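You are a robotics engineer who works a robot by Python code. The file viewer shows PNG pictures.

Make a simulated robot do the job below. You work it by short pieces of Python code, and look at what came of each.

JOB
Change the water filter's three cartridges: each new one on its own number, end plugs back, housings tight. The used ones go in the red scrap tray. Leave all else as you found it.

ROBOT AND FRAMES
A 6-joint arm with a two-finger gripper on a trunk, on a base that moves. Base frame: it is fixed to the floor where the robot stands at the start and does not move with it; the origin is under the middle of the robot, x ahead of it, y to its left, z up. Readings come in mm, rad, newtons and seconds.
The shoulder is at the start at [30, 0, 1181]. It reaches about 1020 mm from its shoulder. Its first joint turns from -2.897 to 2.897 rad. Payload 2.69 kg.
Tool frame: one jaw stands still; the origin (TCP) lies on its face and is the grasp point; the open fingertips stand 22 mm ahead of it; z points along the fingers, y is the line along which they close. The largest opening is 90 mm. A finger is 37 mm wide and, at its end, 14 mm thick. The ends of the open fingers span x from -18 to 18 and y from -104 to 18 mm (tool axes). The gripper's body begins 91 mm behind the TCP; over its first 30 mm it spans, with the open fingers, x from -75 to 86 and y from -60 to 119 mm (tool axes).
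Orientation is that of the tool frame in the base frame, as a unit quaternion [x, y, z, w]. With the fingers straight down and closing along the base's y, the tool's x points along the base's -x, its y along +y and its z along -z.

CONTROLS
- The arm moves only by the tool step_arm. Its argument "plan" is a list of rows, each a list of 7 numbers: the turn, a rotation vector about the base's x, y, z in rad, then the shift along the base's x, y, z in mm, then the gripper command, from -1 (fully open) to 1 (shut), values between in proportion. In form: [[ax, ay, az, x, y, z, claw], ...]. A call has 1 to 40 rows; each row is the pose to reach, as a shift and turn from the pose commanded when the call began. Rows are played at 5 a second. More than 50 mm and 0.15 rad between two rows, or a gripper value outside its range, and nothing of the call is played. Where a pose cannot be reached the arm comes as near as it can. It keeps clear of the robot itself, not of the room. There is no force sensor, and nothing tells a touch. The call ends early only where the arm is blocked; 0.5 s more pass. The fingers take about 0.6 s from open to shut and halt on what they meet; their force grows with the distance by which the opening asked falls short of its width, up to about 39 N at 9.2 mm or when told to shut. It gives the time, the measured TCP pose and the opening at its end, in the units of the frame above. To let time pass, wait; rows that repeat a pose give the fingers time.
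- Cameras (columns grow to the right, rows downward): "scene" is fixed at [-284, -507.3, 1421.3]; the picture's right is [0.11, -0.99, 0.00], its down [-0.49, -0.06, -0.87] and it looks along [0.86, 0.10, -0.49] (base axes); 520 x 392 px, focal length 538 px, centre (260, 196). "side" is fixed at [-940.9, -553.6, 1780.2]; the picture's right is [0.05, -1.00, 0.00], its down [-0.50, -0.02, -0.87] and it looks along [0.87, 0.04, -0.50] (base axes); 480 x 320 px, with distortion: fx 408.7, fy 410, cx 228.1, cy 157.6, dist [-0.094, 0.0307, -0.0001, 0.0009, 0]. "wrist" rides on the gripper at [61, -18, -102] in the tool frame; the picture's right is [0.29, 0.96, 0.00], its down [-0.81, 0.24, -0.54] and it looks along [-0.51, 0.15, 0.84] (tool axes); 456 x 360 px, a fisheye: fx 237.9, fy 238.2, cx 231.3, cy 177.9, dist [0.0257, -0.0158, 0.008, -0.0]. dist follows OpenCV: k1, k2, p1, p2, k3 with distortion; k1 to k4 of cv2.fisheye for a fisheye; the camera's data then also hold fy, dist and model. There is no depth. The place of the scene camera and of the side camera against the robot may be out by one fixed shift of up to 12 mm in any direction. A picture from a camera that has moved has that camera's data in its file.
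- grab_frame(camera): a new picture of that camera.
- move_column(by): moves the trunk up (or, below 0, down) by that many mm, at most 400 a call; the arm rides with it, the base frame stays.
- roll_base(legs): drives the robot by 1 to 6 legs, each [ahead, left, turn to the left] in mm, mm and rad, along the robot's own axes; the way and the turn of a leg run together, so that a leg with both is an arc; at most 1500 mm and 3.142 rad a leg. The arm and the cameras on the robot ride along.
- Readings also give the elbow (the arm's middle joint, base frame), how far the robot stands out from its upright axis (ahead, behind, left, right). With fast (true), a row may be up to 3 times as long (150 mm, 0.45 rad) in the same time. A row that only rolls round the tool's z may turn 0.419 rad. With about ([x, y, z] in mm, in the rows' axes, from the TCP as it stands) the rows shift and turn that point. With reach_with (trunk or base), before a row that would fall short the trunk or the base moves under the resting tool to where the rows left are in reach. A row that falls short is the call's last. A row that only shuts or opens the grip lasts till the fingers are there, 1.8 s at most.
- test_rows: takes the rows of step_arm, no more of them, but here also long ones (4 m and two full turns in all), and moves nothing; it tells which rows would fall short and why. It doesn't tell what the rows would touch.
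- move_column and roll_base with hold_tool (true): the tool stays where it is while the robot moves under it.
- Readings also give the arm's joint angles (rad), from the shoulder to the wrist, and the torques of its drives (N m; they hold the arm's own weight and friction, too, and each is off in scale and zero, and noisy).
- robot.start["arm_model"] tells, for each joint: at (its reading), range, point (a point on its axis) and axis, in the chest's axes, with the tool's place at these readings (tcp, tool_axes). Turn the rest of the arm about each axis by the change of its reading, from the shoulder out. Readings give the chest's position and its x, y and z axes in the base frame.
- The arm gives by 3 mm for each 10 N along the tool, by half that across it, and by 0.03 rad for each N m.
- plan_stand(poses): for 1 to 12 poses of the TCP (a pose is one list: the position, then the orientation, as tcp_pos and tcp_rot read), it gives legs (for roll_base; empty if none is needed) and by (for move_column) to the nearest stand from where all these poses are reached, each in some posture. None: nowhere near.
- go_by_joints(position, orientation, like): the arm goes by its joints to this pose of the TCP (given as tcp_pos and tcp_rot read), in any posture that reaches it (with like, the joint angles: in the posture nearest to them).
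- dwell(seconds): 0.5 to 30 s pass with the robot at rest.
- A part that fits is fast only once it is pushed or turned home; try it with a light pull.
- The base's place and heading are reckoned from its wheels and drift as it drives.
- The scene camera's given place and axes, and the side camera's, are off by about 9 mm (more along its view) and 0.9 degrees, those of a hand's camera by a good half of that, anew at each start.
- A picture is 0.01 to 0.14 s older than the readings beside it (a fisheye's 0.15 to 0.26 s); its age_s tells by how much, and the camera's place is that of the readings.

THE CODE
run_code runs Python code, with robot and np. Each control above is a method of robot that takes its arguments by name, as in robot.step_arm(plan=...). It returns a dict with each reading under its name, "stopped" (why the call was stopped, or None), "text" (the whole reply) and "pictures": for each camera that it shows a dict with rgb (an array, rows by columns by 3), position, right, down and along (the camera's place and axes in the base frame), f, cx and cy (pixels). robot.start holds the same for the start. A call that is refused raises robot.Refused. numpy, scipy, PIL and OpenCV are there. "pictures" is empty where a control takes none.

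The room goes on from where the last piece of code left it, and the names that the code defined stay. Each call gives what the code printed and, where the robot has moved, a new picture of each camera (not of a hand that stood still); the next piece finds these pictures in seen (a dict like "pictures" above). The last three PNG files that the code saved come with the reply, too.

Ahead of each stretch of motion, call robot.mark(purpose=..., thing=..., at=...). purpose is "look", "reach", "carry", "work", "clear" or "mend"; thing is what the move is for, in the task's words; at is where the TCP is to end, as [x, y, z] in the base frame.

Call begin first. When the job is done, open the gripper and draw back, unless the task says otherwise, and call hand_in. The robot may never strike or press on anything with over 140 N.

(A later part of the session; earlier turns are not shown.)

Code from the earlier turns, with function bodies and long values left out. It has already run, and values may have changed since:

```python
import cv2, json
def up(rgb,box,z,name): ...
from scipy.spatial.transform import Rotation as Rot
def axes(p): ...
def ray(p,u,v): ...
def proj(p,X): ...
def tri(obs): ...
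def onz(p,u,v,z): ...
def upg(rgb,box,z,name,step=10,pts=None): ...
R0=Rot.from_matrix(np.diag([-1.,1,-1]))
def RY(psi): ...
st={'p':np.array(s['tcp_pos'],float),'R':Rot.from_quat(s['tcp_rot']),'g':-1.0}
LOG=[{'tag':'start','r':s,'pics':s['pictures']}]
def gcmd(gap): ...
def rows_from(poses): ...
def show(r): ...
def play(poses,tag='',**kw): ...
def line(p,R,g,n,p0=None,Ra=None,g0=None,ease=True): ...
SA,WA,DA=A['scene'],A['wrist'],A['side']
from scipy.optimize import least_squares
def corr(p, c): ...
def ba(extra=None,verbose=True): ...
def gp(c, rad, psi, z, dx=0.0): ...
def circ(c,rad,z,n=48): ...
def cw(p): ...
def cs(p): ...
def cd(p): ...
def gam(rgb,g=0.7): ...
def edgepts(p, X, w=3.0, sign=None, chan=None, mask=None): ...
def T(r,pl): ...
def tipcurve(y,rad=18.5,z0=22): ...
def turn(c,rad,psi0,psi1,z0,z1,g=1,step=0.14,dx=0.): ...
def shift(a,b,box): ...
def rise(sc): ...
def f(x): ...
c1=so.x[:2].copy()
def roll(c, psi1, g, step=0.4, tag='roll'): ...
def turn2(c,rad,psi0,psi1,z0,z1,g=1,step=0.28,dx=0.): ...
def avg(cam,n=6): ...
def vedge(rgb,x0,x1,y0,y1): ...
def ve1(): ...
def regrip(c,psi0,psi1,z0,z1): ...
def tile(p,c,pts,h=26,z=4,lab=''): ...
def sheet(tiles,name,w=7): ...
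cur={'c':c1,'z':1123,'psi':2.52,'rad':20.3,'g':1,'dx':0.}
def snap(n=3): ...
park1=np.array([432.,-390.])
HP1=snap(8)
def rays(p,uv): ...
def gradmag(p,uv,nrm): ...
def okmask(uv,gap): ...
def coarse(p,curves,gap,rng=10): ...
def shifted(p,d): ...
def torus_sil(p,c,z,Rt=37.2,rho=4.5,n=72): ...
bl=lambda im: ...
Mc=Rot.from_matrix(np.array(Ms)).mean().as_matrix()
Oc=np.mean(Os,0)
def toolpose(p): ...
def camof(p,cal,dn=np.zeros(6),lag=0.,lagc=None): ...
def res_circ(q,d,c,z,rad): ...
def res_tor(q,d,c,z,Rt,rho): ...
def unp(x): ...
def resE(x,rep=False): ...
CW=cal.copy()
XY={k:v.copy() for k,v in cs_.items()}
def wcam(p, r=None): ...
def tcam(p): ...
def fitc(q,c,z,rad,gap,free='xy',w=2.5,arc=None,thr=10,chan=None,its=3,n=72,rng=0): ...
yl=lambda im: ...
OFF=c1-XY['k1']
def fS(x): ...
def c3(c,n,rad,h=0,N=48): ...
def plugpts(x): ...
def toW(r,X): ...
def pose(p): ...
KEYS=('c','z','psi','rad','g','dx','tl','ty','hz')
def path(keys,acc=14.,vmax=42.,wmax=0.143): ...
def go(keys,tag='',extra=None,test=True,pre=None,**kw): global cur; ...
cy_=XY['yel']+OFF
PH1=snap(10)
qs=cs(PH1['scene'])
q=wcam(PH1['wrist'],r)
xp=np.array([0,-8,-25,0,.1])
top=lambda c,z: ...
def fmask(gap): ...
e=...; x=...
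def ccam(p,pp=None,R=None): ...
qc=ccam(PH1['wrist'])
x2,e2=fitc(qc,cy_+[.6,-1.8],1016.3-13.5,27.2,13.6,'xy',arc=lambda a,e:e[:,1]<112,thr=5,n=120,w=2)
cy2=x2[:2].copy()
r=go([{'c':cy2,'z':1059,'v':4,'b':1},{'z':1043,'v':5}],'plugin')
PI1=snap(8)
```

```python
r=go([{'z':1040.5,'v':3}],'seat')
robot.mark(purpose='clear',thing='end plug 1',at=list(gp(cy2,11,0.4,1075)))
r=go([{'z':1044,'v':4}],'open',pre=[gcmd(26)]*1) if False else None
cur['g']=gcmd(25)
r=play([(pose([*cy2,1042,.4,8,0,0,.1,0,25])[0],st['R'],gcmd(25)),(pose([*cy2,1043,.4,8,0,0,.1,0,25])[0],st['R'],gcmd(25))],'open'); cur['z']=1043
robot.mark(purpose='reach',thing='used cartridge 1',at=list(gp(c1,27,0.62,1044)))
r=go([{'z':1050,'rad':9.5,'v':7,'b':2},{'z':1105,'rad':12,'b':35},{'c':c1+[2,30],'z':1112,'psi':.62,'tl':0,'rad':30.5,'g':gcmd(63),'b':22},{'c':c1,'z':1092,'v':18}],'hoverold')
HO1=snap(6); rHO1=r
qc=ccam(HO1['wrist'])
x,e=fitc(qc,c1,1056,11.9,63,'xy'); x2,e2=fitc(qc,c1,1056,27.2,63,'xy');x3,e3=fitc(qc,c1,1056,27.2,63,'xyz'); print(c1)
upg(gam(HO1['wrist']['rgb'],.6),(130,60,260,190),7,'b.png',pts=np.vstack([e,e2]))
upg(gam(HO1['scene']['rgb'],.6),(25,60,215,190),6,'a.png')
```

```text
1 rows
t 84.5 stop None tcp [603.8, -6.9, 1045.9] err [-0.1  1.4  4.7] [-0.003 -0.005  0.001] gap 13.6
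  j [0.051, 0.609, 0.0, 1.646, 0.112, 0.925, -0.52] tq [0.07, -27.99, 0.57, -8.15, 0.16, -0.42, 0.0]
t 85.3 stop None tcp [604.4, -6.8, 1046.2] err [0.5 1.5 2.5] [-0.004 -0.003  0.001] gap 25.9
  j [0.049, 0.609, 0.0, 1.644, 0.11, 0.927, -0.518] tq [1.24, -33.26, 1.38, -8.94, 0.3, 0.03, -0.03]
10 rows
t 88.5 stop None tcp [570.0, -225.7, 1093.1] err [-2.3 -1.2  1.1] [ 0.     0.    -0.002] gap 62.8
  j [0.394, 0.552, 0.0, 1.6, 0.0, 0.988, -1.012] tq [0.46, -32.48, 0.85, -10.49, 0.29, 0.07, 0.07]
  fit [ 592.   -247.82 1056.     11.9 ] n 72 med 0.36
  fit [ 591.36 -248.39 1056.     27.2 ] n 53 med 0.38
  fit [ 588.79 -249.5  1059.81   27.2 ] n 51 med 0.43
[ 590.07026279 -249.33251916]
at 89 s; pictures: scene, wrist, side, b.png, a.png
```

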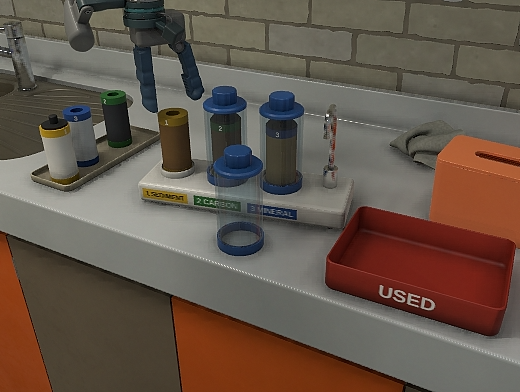

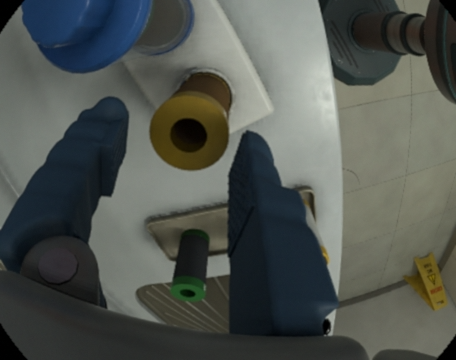

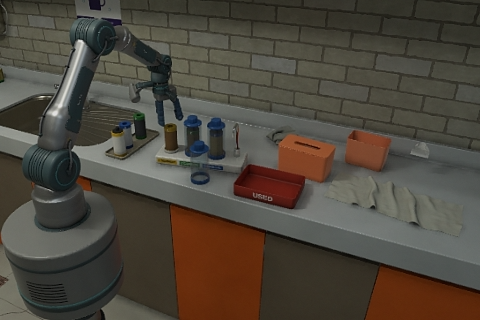

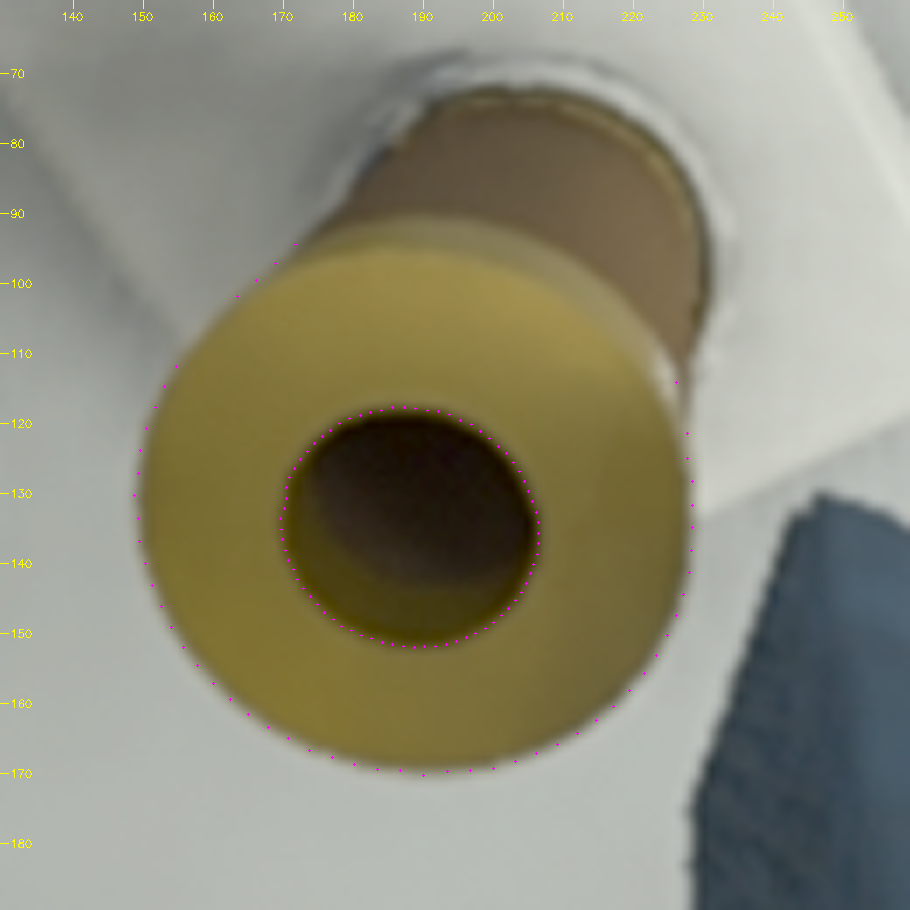

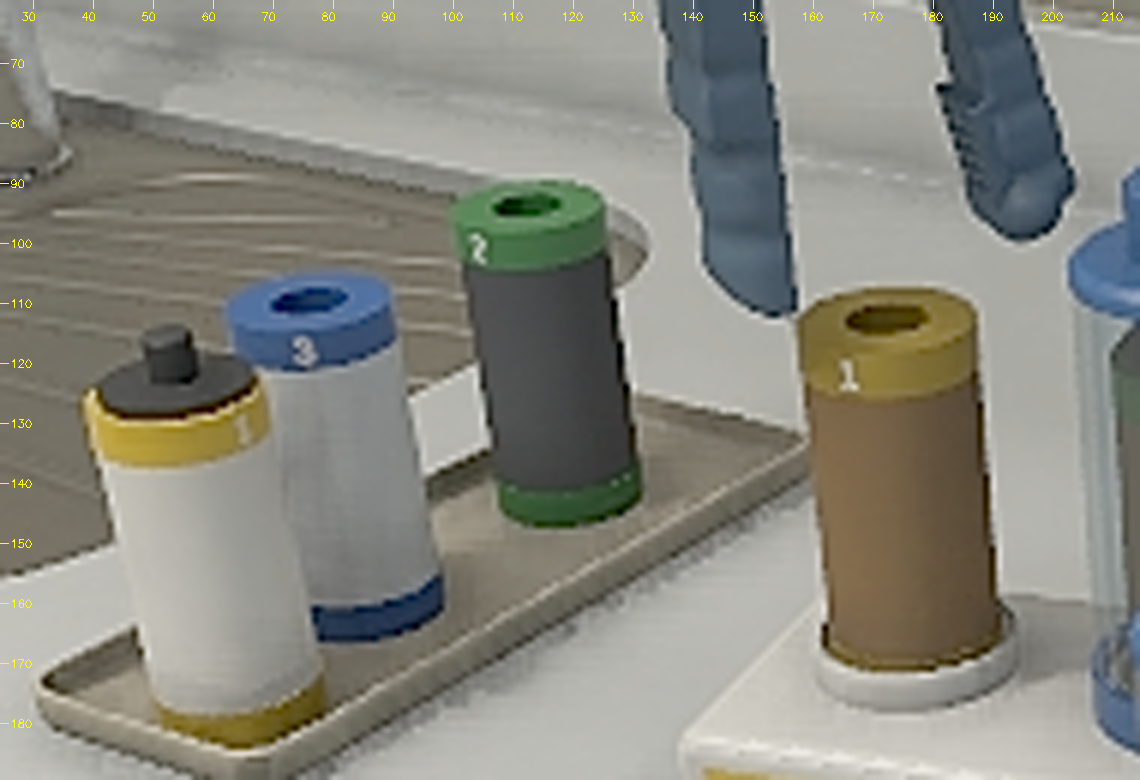

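```python
qa=wcam(WA)
cor={n:onz(qa,*uv,949) for n,uv in {'fl':(173.5,62),'fr':(67,0),'br':(38,80),'bl':(129,138)}.items()}; print(cor)
robot.mark(purpose='reach',thing='used cartridge 1',at=list(gp(c1,27,0.62,1046)))
r=go([{'z':1050,'rad':30,'v':16,'b':2},{'z':1046,'rad':27,'g':gcmd(60),'v':4}],'gripold',extra=[1])
GO1=snap(6); rGO1=r
upg(gam(GO1['scene']['rgb'],.6),(130,70,215,190),7,'a.png')
upg(gam(GO1['wrist']['rgb'],.6),(110,60,280,230),5,'b.png')
```

```text
{'fl': array([ 331.8, -529.4,  949. ]), 'fr': array([ 250.2, -751.3,  949. ]), 'br': array([ 405.9, -805. ,  949. ]), 'bl': array([ 484.8, -585.7,  949. ])}
6 rows
t 90.6 stop None tcp [574.3, -226.8, 1047.1] err [-0.1  0.6  1.1] [ 0.004 -0.001  0.004] gap 52.8
  j [0.396, 0.618, 0.0, 1.623, 0.003, 0.899, -1.021] tq [1.53, -32.93, 0.66, -10.14, 0.21, 0.14, 0.0]
at 91 s; pictures: scene, wrist, side, a.png, b.png
```

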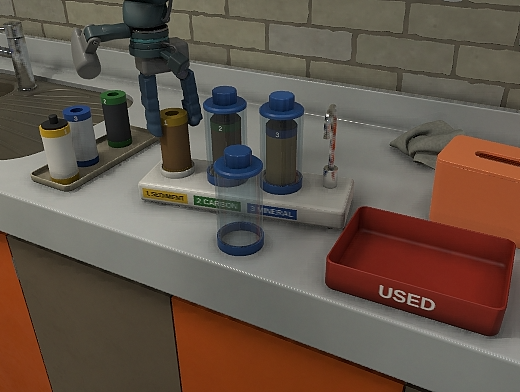

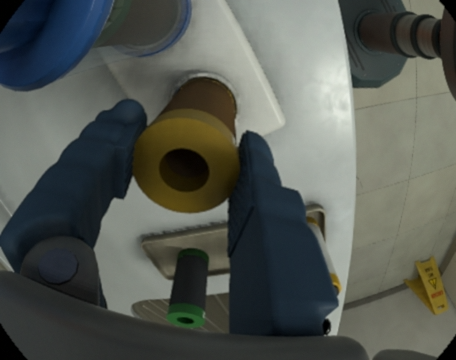

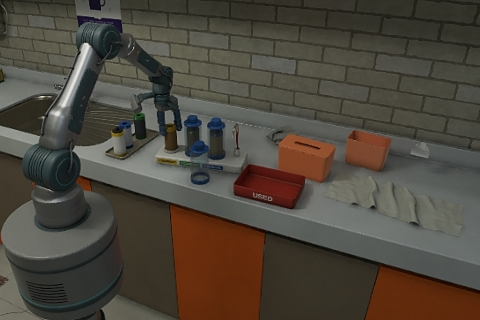

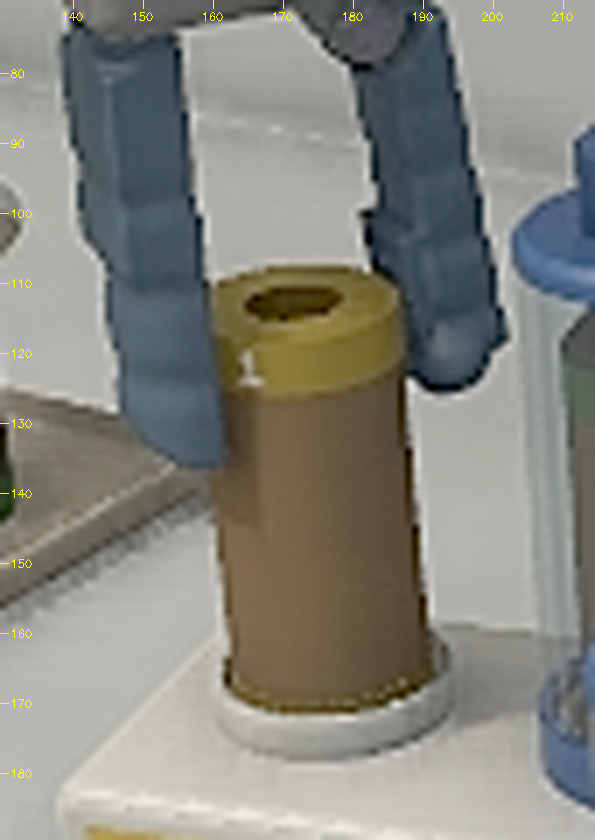

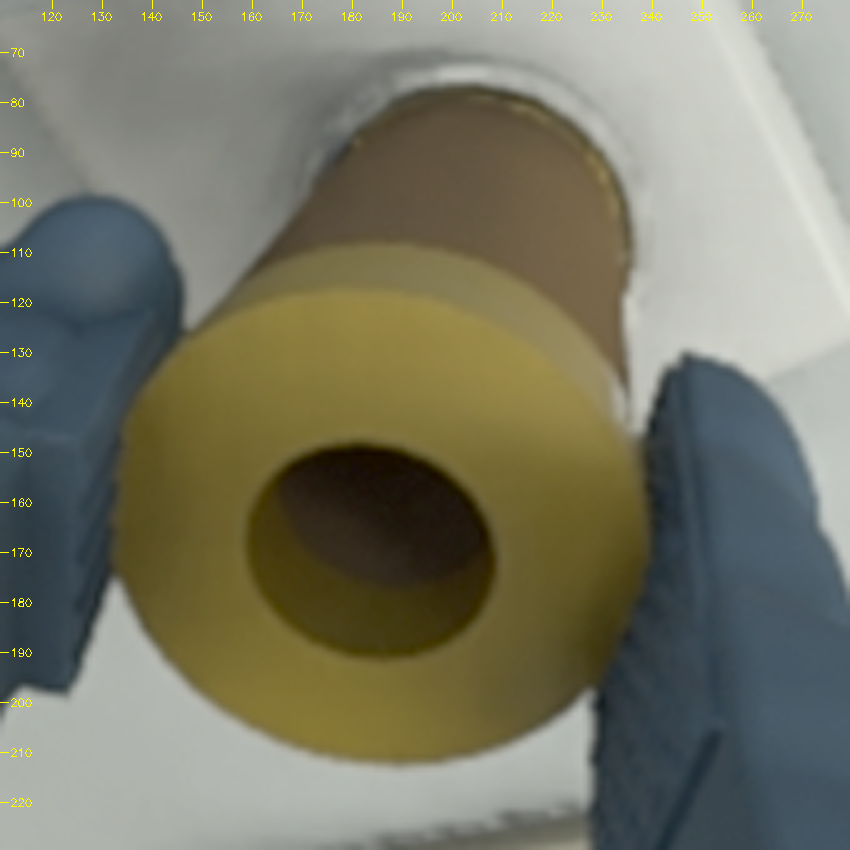

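```python
tu=(cor['fr']-cor['fl']+cor['br']-cor['bl'])[:2];tu/=np.linalg.norm(tu);tv=np.array([-tu[1],tu[0]]); print(tu,tv)
spots=[cor['fl'][:2]+tu*u+tv*v for u,v in[(185,62),(116,62),(46,62)]]; print(spots)
robot.mark(purpose='carry',thing='used cartridge 1',at=list(gp(spots[0],27,0.95,1005)))
r=go([{'z':1066,'v':8},{'z':1110,'v':20}],'liftold')
LO1=snap(6); rLO1=r
upg(gam(LO1['scene']['rgb'],.6),(130,40,215,190),7,'a.png')
upg(gam(LO1['wrist']['rgb'],.6),(110,50,280,230),5,'b.png')
```

```text
[-0.34186277 -0.93974988] [ 0.93974988 -0.34186277]
[array([ 326.81987941, -724.44922045]), array([ 350.40841088, -659.6064785 ]), array([ 374.33880512, -593.82398667])]
6 rows
t 92.2 stop None tcp [574.3, -227.5, 1111.7] err [-0.1 -0.1  1.7] [0.002 0.001 0.004] gap 52.8
  j [0.394, 0.539, 0.0, 1.567, 0.0, 1.03, -1.019] tq [0.91, -34.39, 0.67, -11.27, 0.17, 0.02, -0.01]
at 92 s; pictures: scene, wrist, side, a.png, b.png
```

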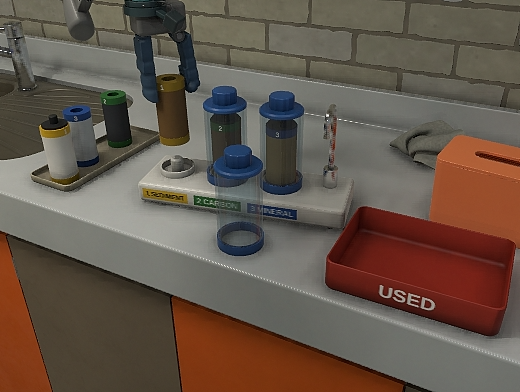

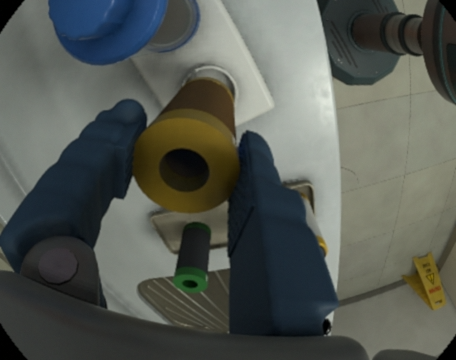

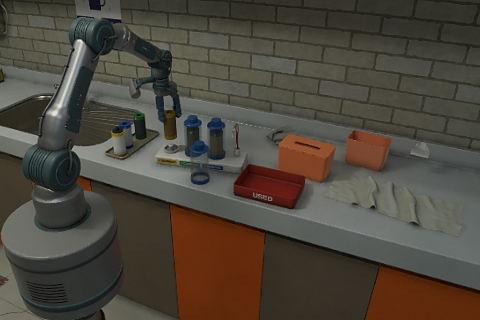

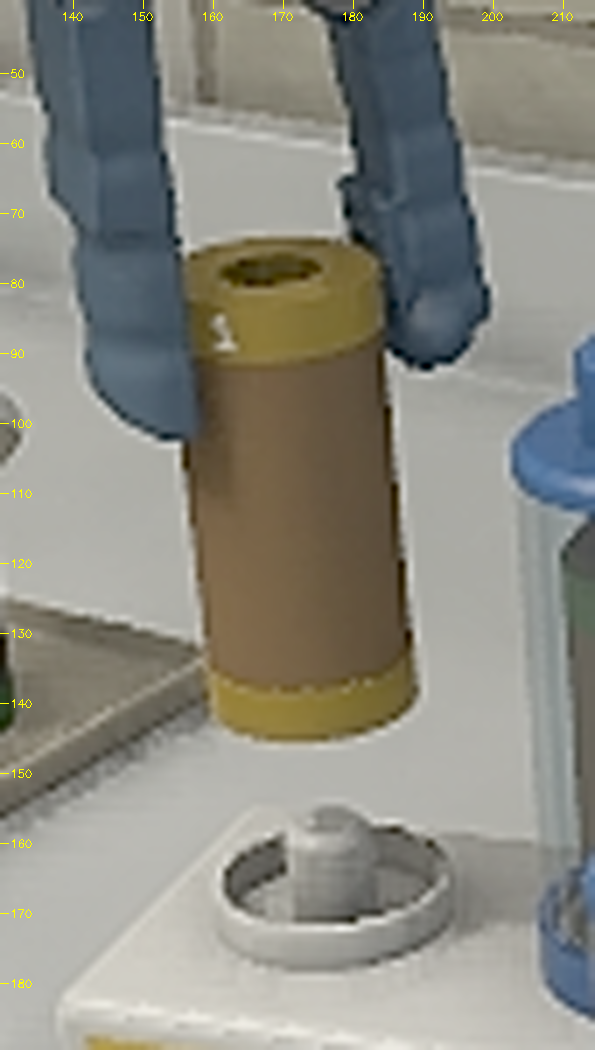

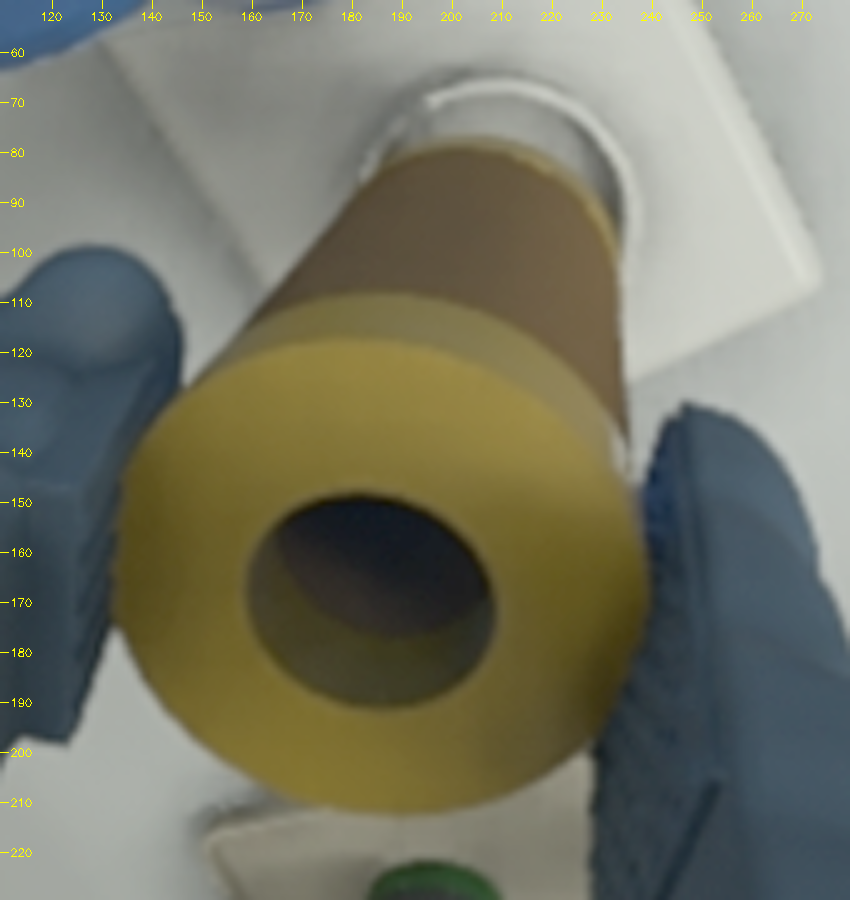

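```python
sp=spots[0]
r=go([{'z':1240,'b':22},{'c':(430,-540),'z':1215,'psi':.9,'b':70},{'c':sp,'z':1090,'psi':.95,'b':45},{'z':1022,'v':28},{'z':1004,'v':7}],'totray')
TT1=snap(4)
upg(gam(TT1['scene']['rgb'],.6),(320,150,520,345),5,'a.png')
```

```text
24 rows
t 97.7 stop None tcp [304.6, -707.7, 1008.5] err [-0.3  1.   4.5] [ 0.003 -0.001  0.004] gap 52.8
  j [1.201, 1.141, 0.0, 0.709, 0.002, 1.292, -2.155] tq [0.49, -40.59, 1.33, -10.1, 0.37, 0.13, 0.03]
at 98 s; pictures: scene, wrist, side, a.png
```

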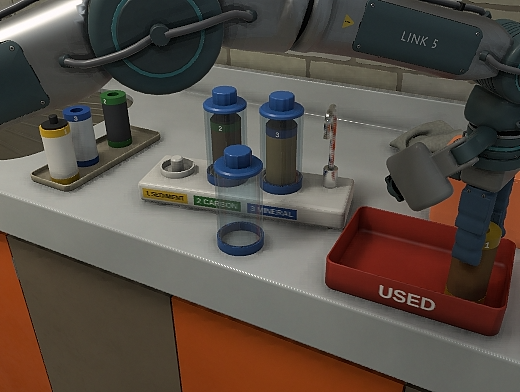

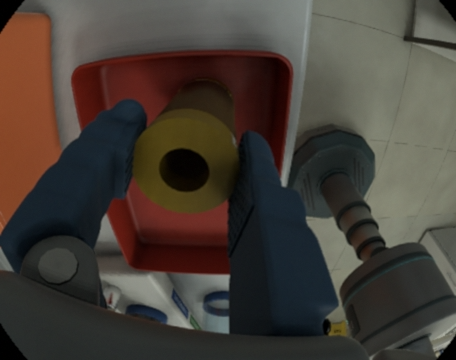

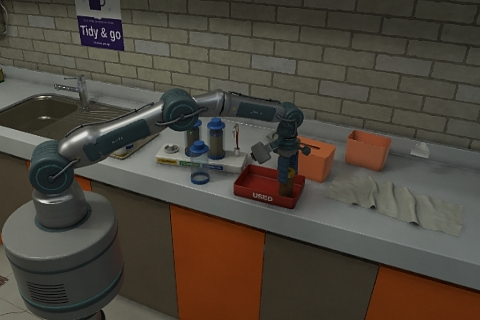

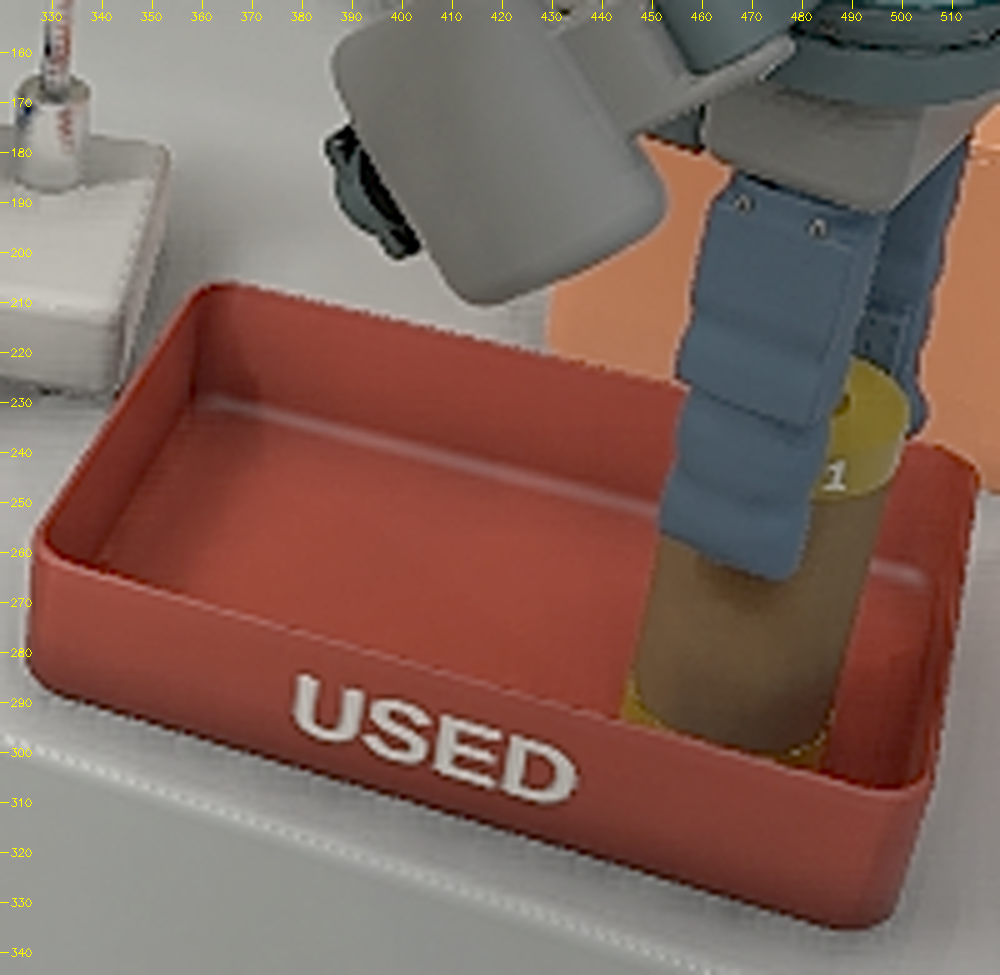

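```python
robot.mark(purpose='clear',thing='used cartridge 1',at=list(gp(sp,30.5,0.95,1060)))
r=go([{'z':1007,'v':3}],'rel',extra=[gcmd(63)])
robot.mark(purpose='reach',thing='new cartridge 1',at=list(gp(cy2,27,0.4,1006)))
r=go([{'z':1011,'rad':30.5,'v':5,'b':2},{'z':1070,'b':15,'v':25},{'c':(370,-620),'z':1150,'b':50},{'c':(520,-200),'z':1150,'psi':.5,'b':80},{'c':cy2,'z':1095,'psi':.4,'b':35},{'z':1010,'rad':30,'v':18,'b':2},{'z':1006,'rad':27,'g':gcmd(60),'v':4}],'gripnew',extra=[1])
GN1=snap(6); rGN1=r
upg(gam(GN1['scene']['rgb'],.6),(10,80,120,195),7,'a.png')
upg(gam(GN1['wrist']['rgb'],.6),(110,50,280,230),5,'b.png')
```

```text
3 rows
t 99.3 stop None tcp [305.4, -708.3, 1009.3] err [0.5 0.4 2.3] [0.004 0.002 0.006] gap 62.7
  j [1.201, 1.136, 0.0, 0.716, 0.0, 1.292, -2.155] tq [0.44, -44.87, 0.47, -11.69, 0.28, 0.28, -0.04]
30 rows
t 107.0 stop None tcp [594.2, 15.8, 1008.4] err [-1.3  4.3  2.4] [0.007 0.004 0.001] gap 52.9
  j [-0.021, 0.627, 0.0, 1.737, 0.012, 0.778, -0.389] tq [1.95, -31.81, 1.26, -9.25, 0.07, 0.06, 0.01]
at 107 s; pictures: scene, wrist, side, a.png, b.png
```

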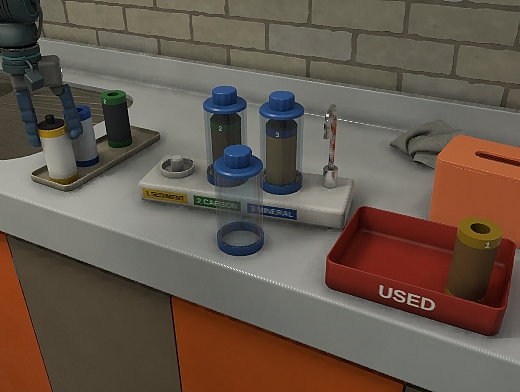

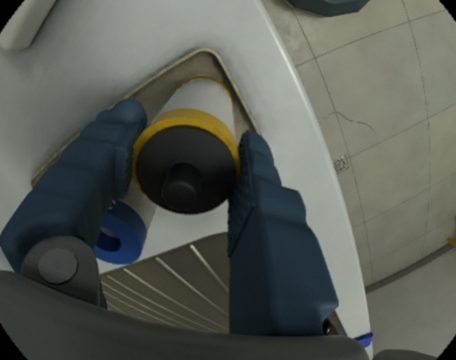

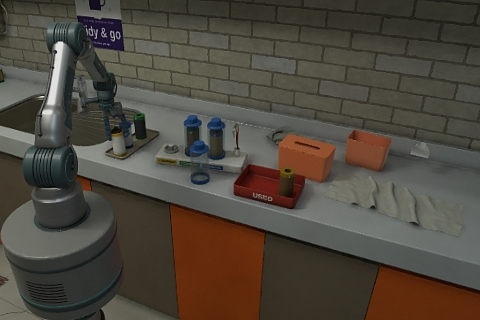

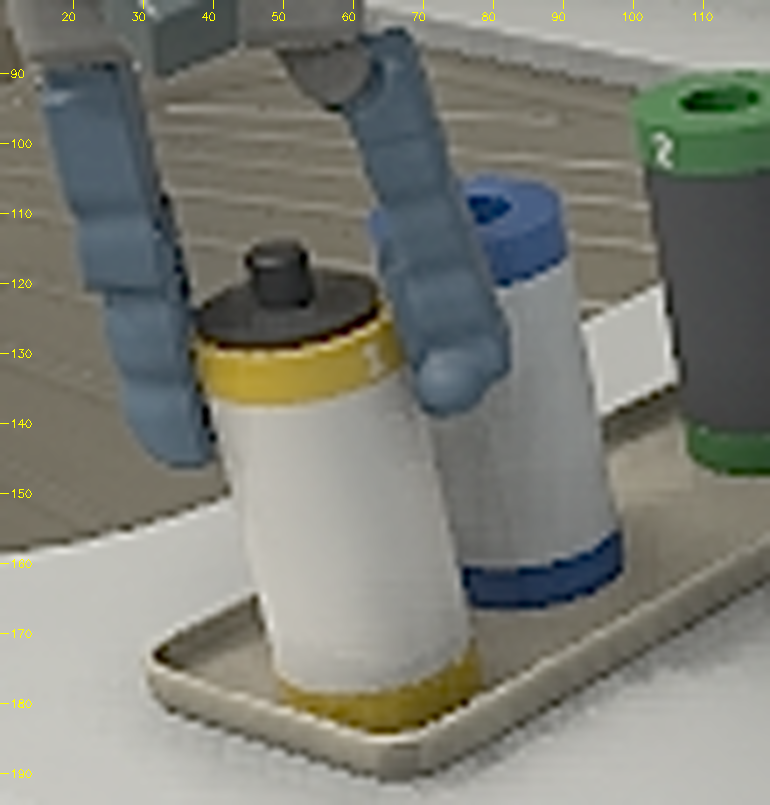

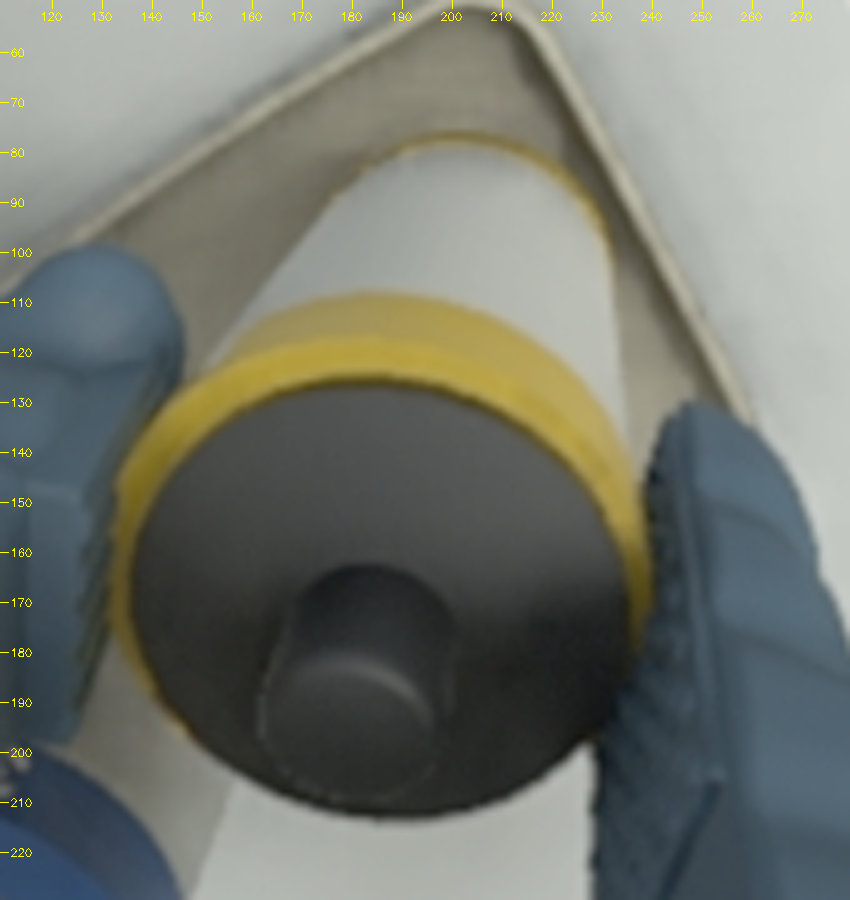

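```python
for L_ in LOG[-14:]:
    rr=L_['r']; print(L_['tag'],rr['robot x, y, heading'],rr['chest position'],np.round(rr['chest axes'][2],4),rr['trunk travel left (down, up)'])
robot.mark(purpose='carry',thing='new cartridge 1',at=list(gp(c1,27,0.62,1046)))
r=go([{'z':1030,'v':14,'b':4},{'z':1115,'b':40},{'c':c1,'z':1112,'psi':.62,'b':25},{'z':1083,'v':12}],'newhover')
NH1=snap(8); rNH1=r
upg(gam(NH1['scene']['rgb'],.6),(140,120,215,190),12,'a.png',5)
upg(np.hstack([gam(x['wrist']['rgb'],.6)[55:125,160:250] for x in (LO1,NH1)]),(0,0,180,70),8,'b.png')
```

```text
rel [2.4, -2.1, -0.004] [3.4, -2.7, 1181.3] [ 0.0022 -0.0018  1.    ] [-250.0, 290.0]
hoverplug [2.4, -2.1, -0.004] [3.9, -1.7, 1180.9] [ 0.0031 -0.0012  1.    ] [-250.0, 290.0]
plug [2.4, -2.1, -0.004] [2.1, -0.7, 1181.2] [ 2.2e-03 -9.0e-04  1.0e+00] [-250.0, 290.0]
pluglift [2.4, -2.1, -0.004] [3.7, -1.7, 1181.8] [ 0.0031 -0.0012  1.    ] [-250.0, 290.0]
plughover [2.4, -2.1, -0.004] [4.1, -0.2, 1181.0] [ 3.4e-03 -1.0e-04  1.0e+00] [-250.0, 290.0]
plugin [2.4, -2.1, -0.004] [4.0, -0.1, 1181.0] [ 3.3e-03 -1.0e-04  1.0e+00] [-250.0, 290.0]
seat [2.4, -2.1, -0.004] [3.6, 0.8, 1181.7] [ 2.7e-03 -1.0e-04  1.0e+00] [-250.0, 290.0]
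open [2.4, -2.1, -0.004] [3.9, -0.2, 1180.7] [ 3.2e-03 -1.0e-04  1.0e+00] [-250.0, 290.0]
hoverold [2.4, -2.1, -0.004] [2.7, -1.6, 1180.8] [ 0.003  -0.0011  1.    ] [-250.0, 290.0]
gripold [2.4, -2.1, -0.004] [2.7, -1.6, 1180.8] [ 0.0031 -0.0011  1.    ] [-250.0, 290.0]
liftold [2.4, -2.1, -0.004] [3.0, -1.7, 1180.8] [ 0.0033 -0.0012  1.    ] [-250.0, 290.0]
totray [2.4, -2.1, -0.004] [0.2, -4.4, 1180.5] [ 0.0017 -0.0034  1.    ] [-250.0, 290.0]
rel [2.4, -2.1, -0.004] [0.5, -4.8, 1180.5] [ 0.0019 -0.0037  1.    ] [-250.0, 290.0]
gripnew [2.4, -2.1, -0.004] [3.7, -0.2, 1181.1] [3.2e-03 1.0e-04 1.0e+00] [-250.0, 290.0]
12 rows
t 109.9 stop None tcp [572.8, -227.1, 1084.6] err [-1.6  0.3  1.6] [ 0.003 -0.001  0.   ] gap 52.9
  j [0.396, 0.567, 0.0, 1.599, 0.002, 0.974, -1.018] tq [1.15, -33.26, 0.74, -10.87, 0.21, 0.14, 0.02]
at 110 s; pictures: scene, wrist, side, a.png, b.png
```

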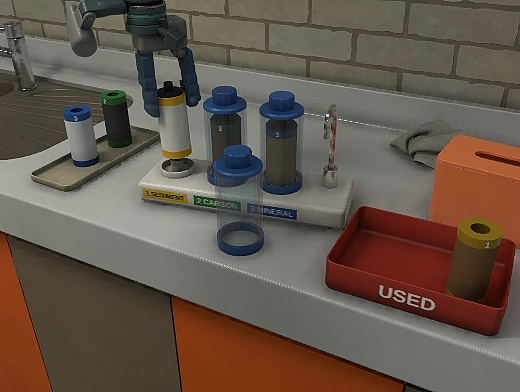

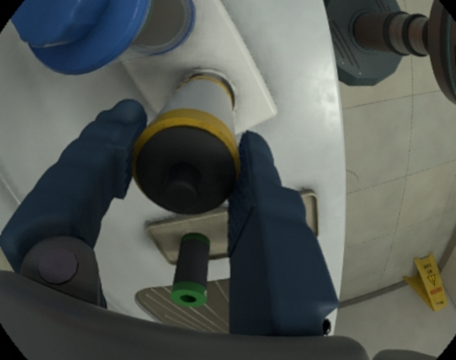

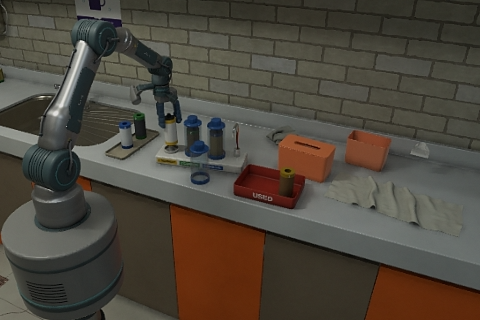

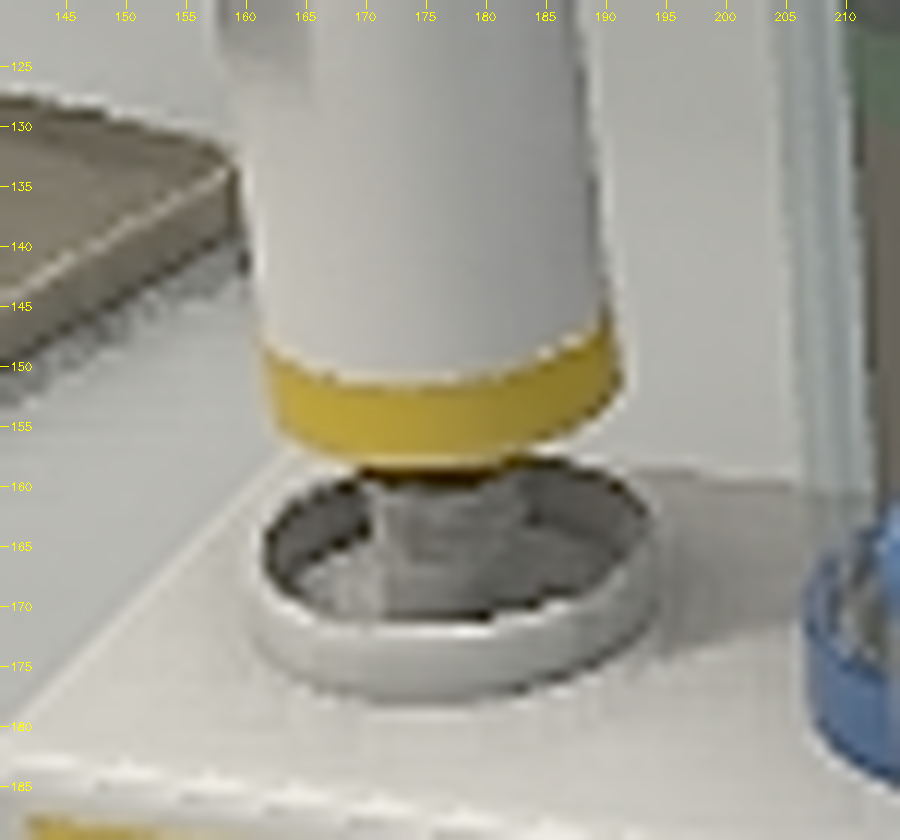

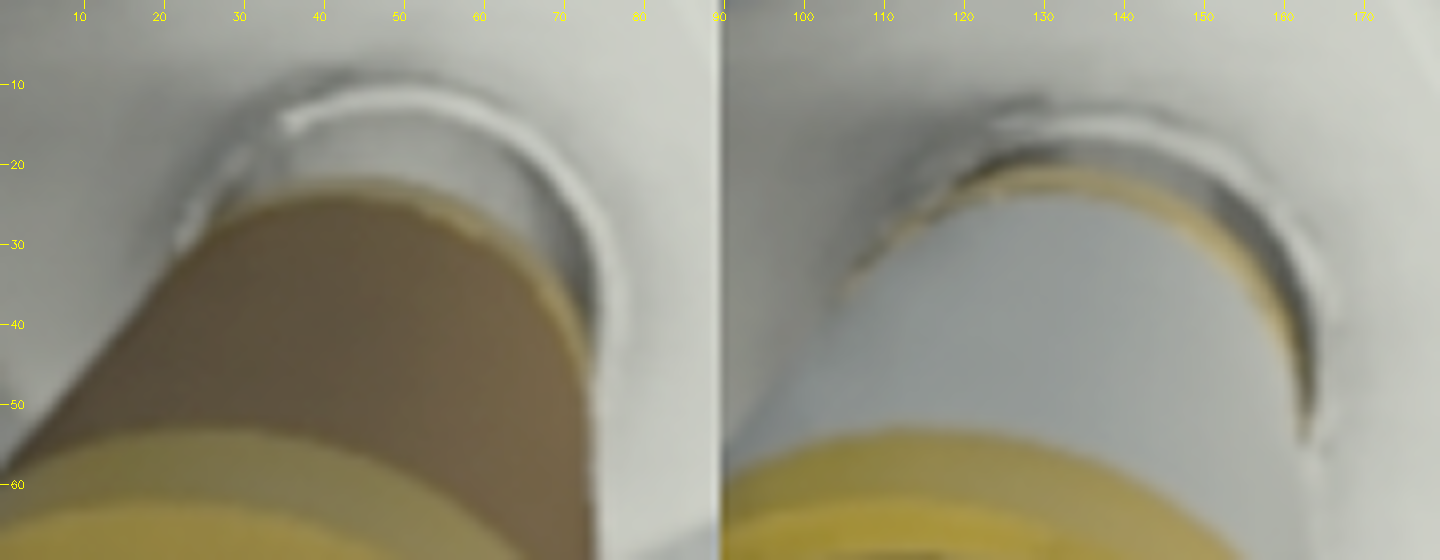

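```python
cur['hz']=0.
r=go([{'z':1076,'tl':.01,'v':6,'b':1},{'z':1052,'v':8,'b':1},{'z':1044.5,'v':4}],'newin')
NI1=snap(8); rNI1=r
upg(np.hstack([gam(x['scene']['rgb'],.6)[90:185,145:205] for x in (GO1,NI1)]),(0,0,120,95),10,'a.png',5)
```

```text
7 rows
t 111.6 stop None tcp [573.1, -226.7, 1046.4] err [-1.3  0.7  1.6] [ 0.009 -0.007  0.   ] gap 52.9
  j [0.403, 0.618, 0.0, 1.623, 0.021, 0.902, -1.037] tq [1.38, -32.89, 0.52, -10.15, -0.32, 0.47, 0.06]
at 112 s; pictures: scene, wrist, side, a.png
```

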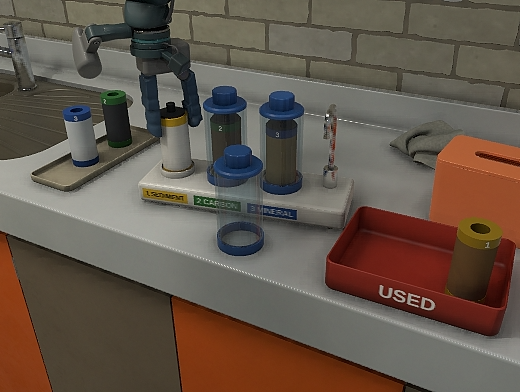

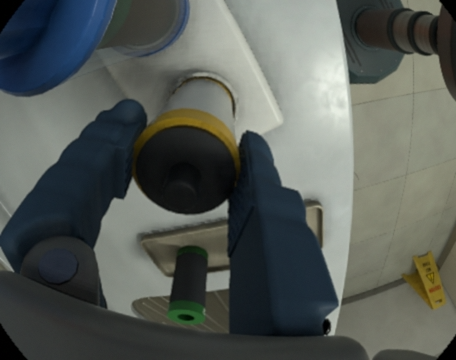

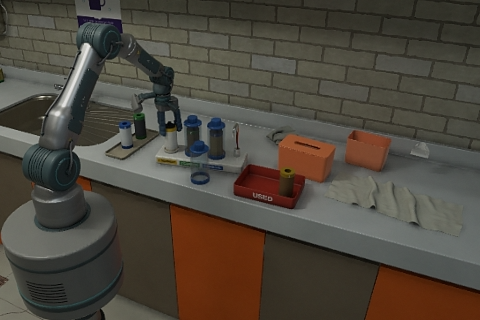

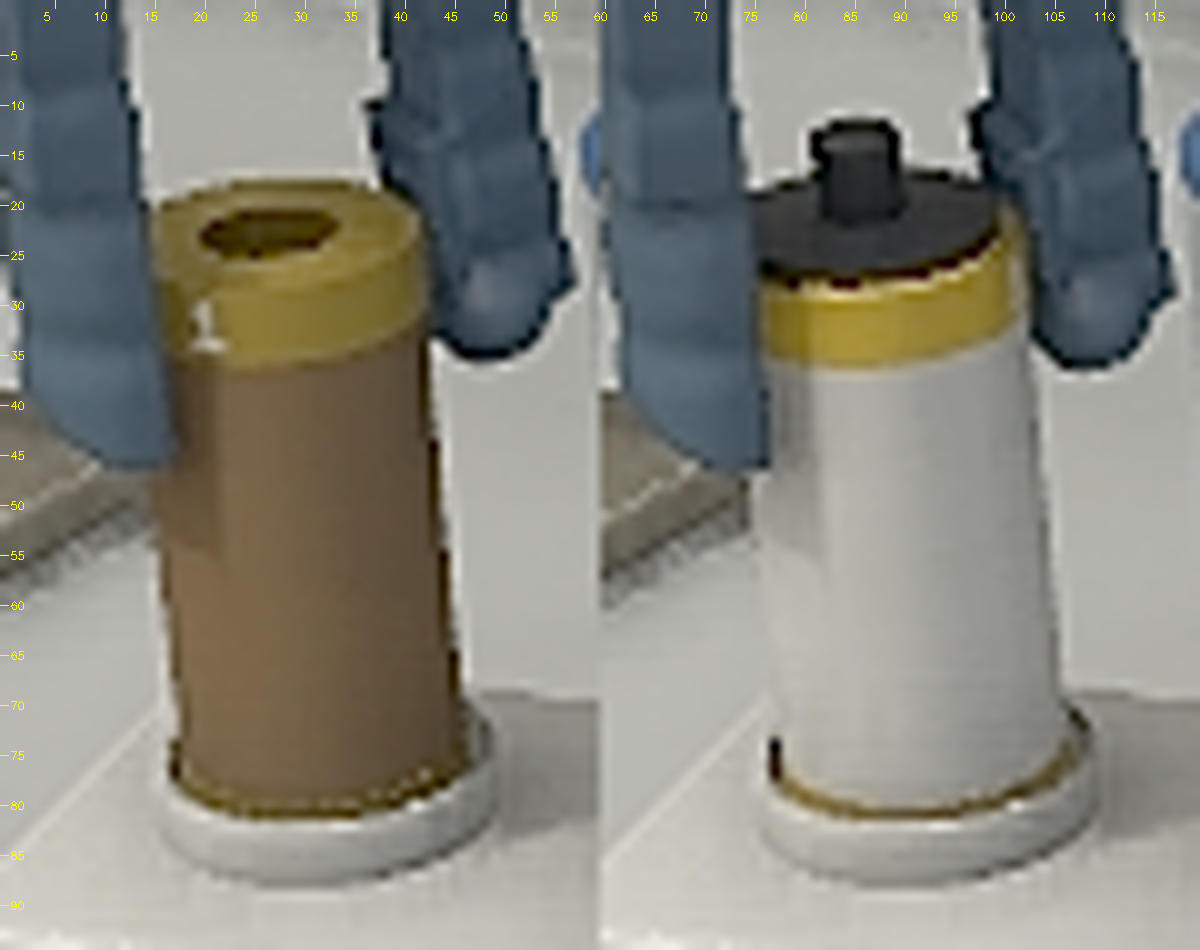

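```python
r=go([{'z':1042,'v':3}],'seat')
robot.mark(purpose='clear',thing='new cartridge 1',at=list(gp(c1,30.5,0.62,1110)))
r=go([{'z':1045,'v':3}],'rel',extra=[gcmd(63)])
robot.mark(purpose='reach',thing='housing 1',at=list(gp(park1,20.3,1.2,1068.5)))
r=go([{'z':1049,'rad':30.5,'tl':0,'v':5,'b':2},{'z':1150,'b':25,'v':32},{'c':(490,-290),'z':1150,'psi':.95,'rad':26,'g':gcmd(54),'b':40},{'c':park1,'z':1125,'psi':1.2,'rad':24.5,'b':18},{'z':1100,'v':16}],'hoverH')
HH1=snap(6)
def fit_cap(q,c,z,gap,free='xy',rng=4):
    x=np.array([c[0],c[1],z],float); idx=['xyz'.index(f) for f in free]
    for it in range(3):
        X=torus_sil(q,x[:2],x[2],37.37,6.29,96)
        if it==0 and rng:
            pb=dict(q); pb['rgb']=np.repeat(bl(q['rgb'].astype(np.float32))[...,None],3,2); q2=shifted(q,coarse(pb,[X],gap,rng))
        else: q2=q
        e=edgepts(q2,X,w=2.2,chan=bl); ok=okmask(e[:,:2],gap)&(e[:,4]>12)
        e2=edgepts(q2,X,w=2.2); ok&=(np.linalg.norm(e2[:,:2]-e[:,:2],axis=1)<1.2)&(e2[:,4]>10)
        d=rays(q,e2[ok,:2])
        def f(y):
            xx=x.copy();xx[idx]=y; return res_tor(q,d,xx[:2],xx[2],37.37,6.29)
        so=least_squares(f,x[idx],loss='soft_l1',f_scale=.4); x[idx]=so.x
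    print('  cap',x.round(2),'n',ok.sum(),'med',np.median(np.abs(so.fun)).round(2)); return x,e2[ok,:2]
qc=ccam(HH1['wrist']); x,e=fit_cap(qc,park1,1082.2-43.8,54); fit_cap(qc,park1,1082.2-43.8,54,'xyz')
upg(gam(HH1['wrist']['rgb'],.6),(130,50,280,200),6,'b.png',pts=e)
upg(np.hstack([gam(x['scene']['rgb'],.6)[90:185,145:205] for x in (HP1,HH1)]),(0,0,120,95),10,'a.png',5)
```

```text
1 rows
t 111.9 stop None tcp [573.3, -226.9, 1046.4] err [-1.1  0.5  4.1] [ 0.011 -0.006  0.002] gap 52.9
  j [0.403, 0.623, 0.0, 1.616, 0.021, 0.909, -1.038] tq [1.99, -27.14, 1.0, -8.18, -0.49, -0.42, 0.12]
3 rows
t 113.7 stop None tcp [574.3, -226.0, 1047.4] err [-0.1  1.4  2.1] [-0.001 -0.001  0.   ] gap 62.5
  j [0.398, 0.62, 0.0, 1.621, 0.007, 0.904, -1.023] tq [0.55, -34.55, 1.06, -9.94, 0.2, 0.22, 0.07]
12 rows
t 116.5 stop None tcp [410.3, -380.3, 1099.8] err [ 1.1  0.8 -0.2] [0.004 0.001 0.001] gap 54.3
  j [0.789, 0.442, 0.0, 1.765, 0.002, 0.935, -1.99] tq [0.57, -29.85, 0.79, -10.45, 0.16, 0.18, 0.07]
  cap [ 431.17 -390.4  1038.4 ] n 80 med 0.14
  cap [ 431.13 -390.46 1038.62] n 81 med 0.16
at 117 s; pictures: scene, wrist, side, b.png, a.png
```

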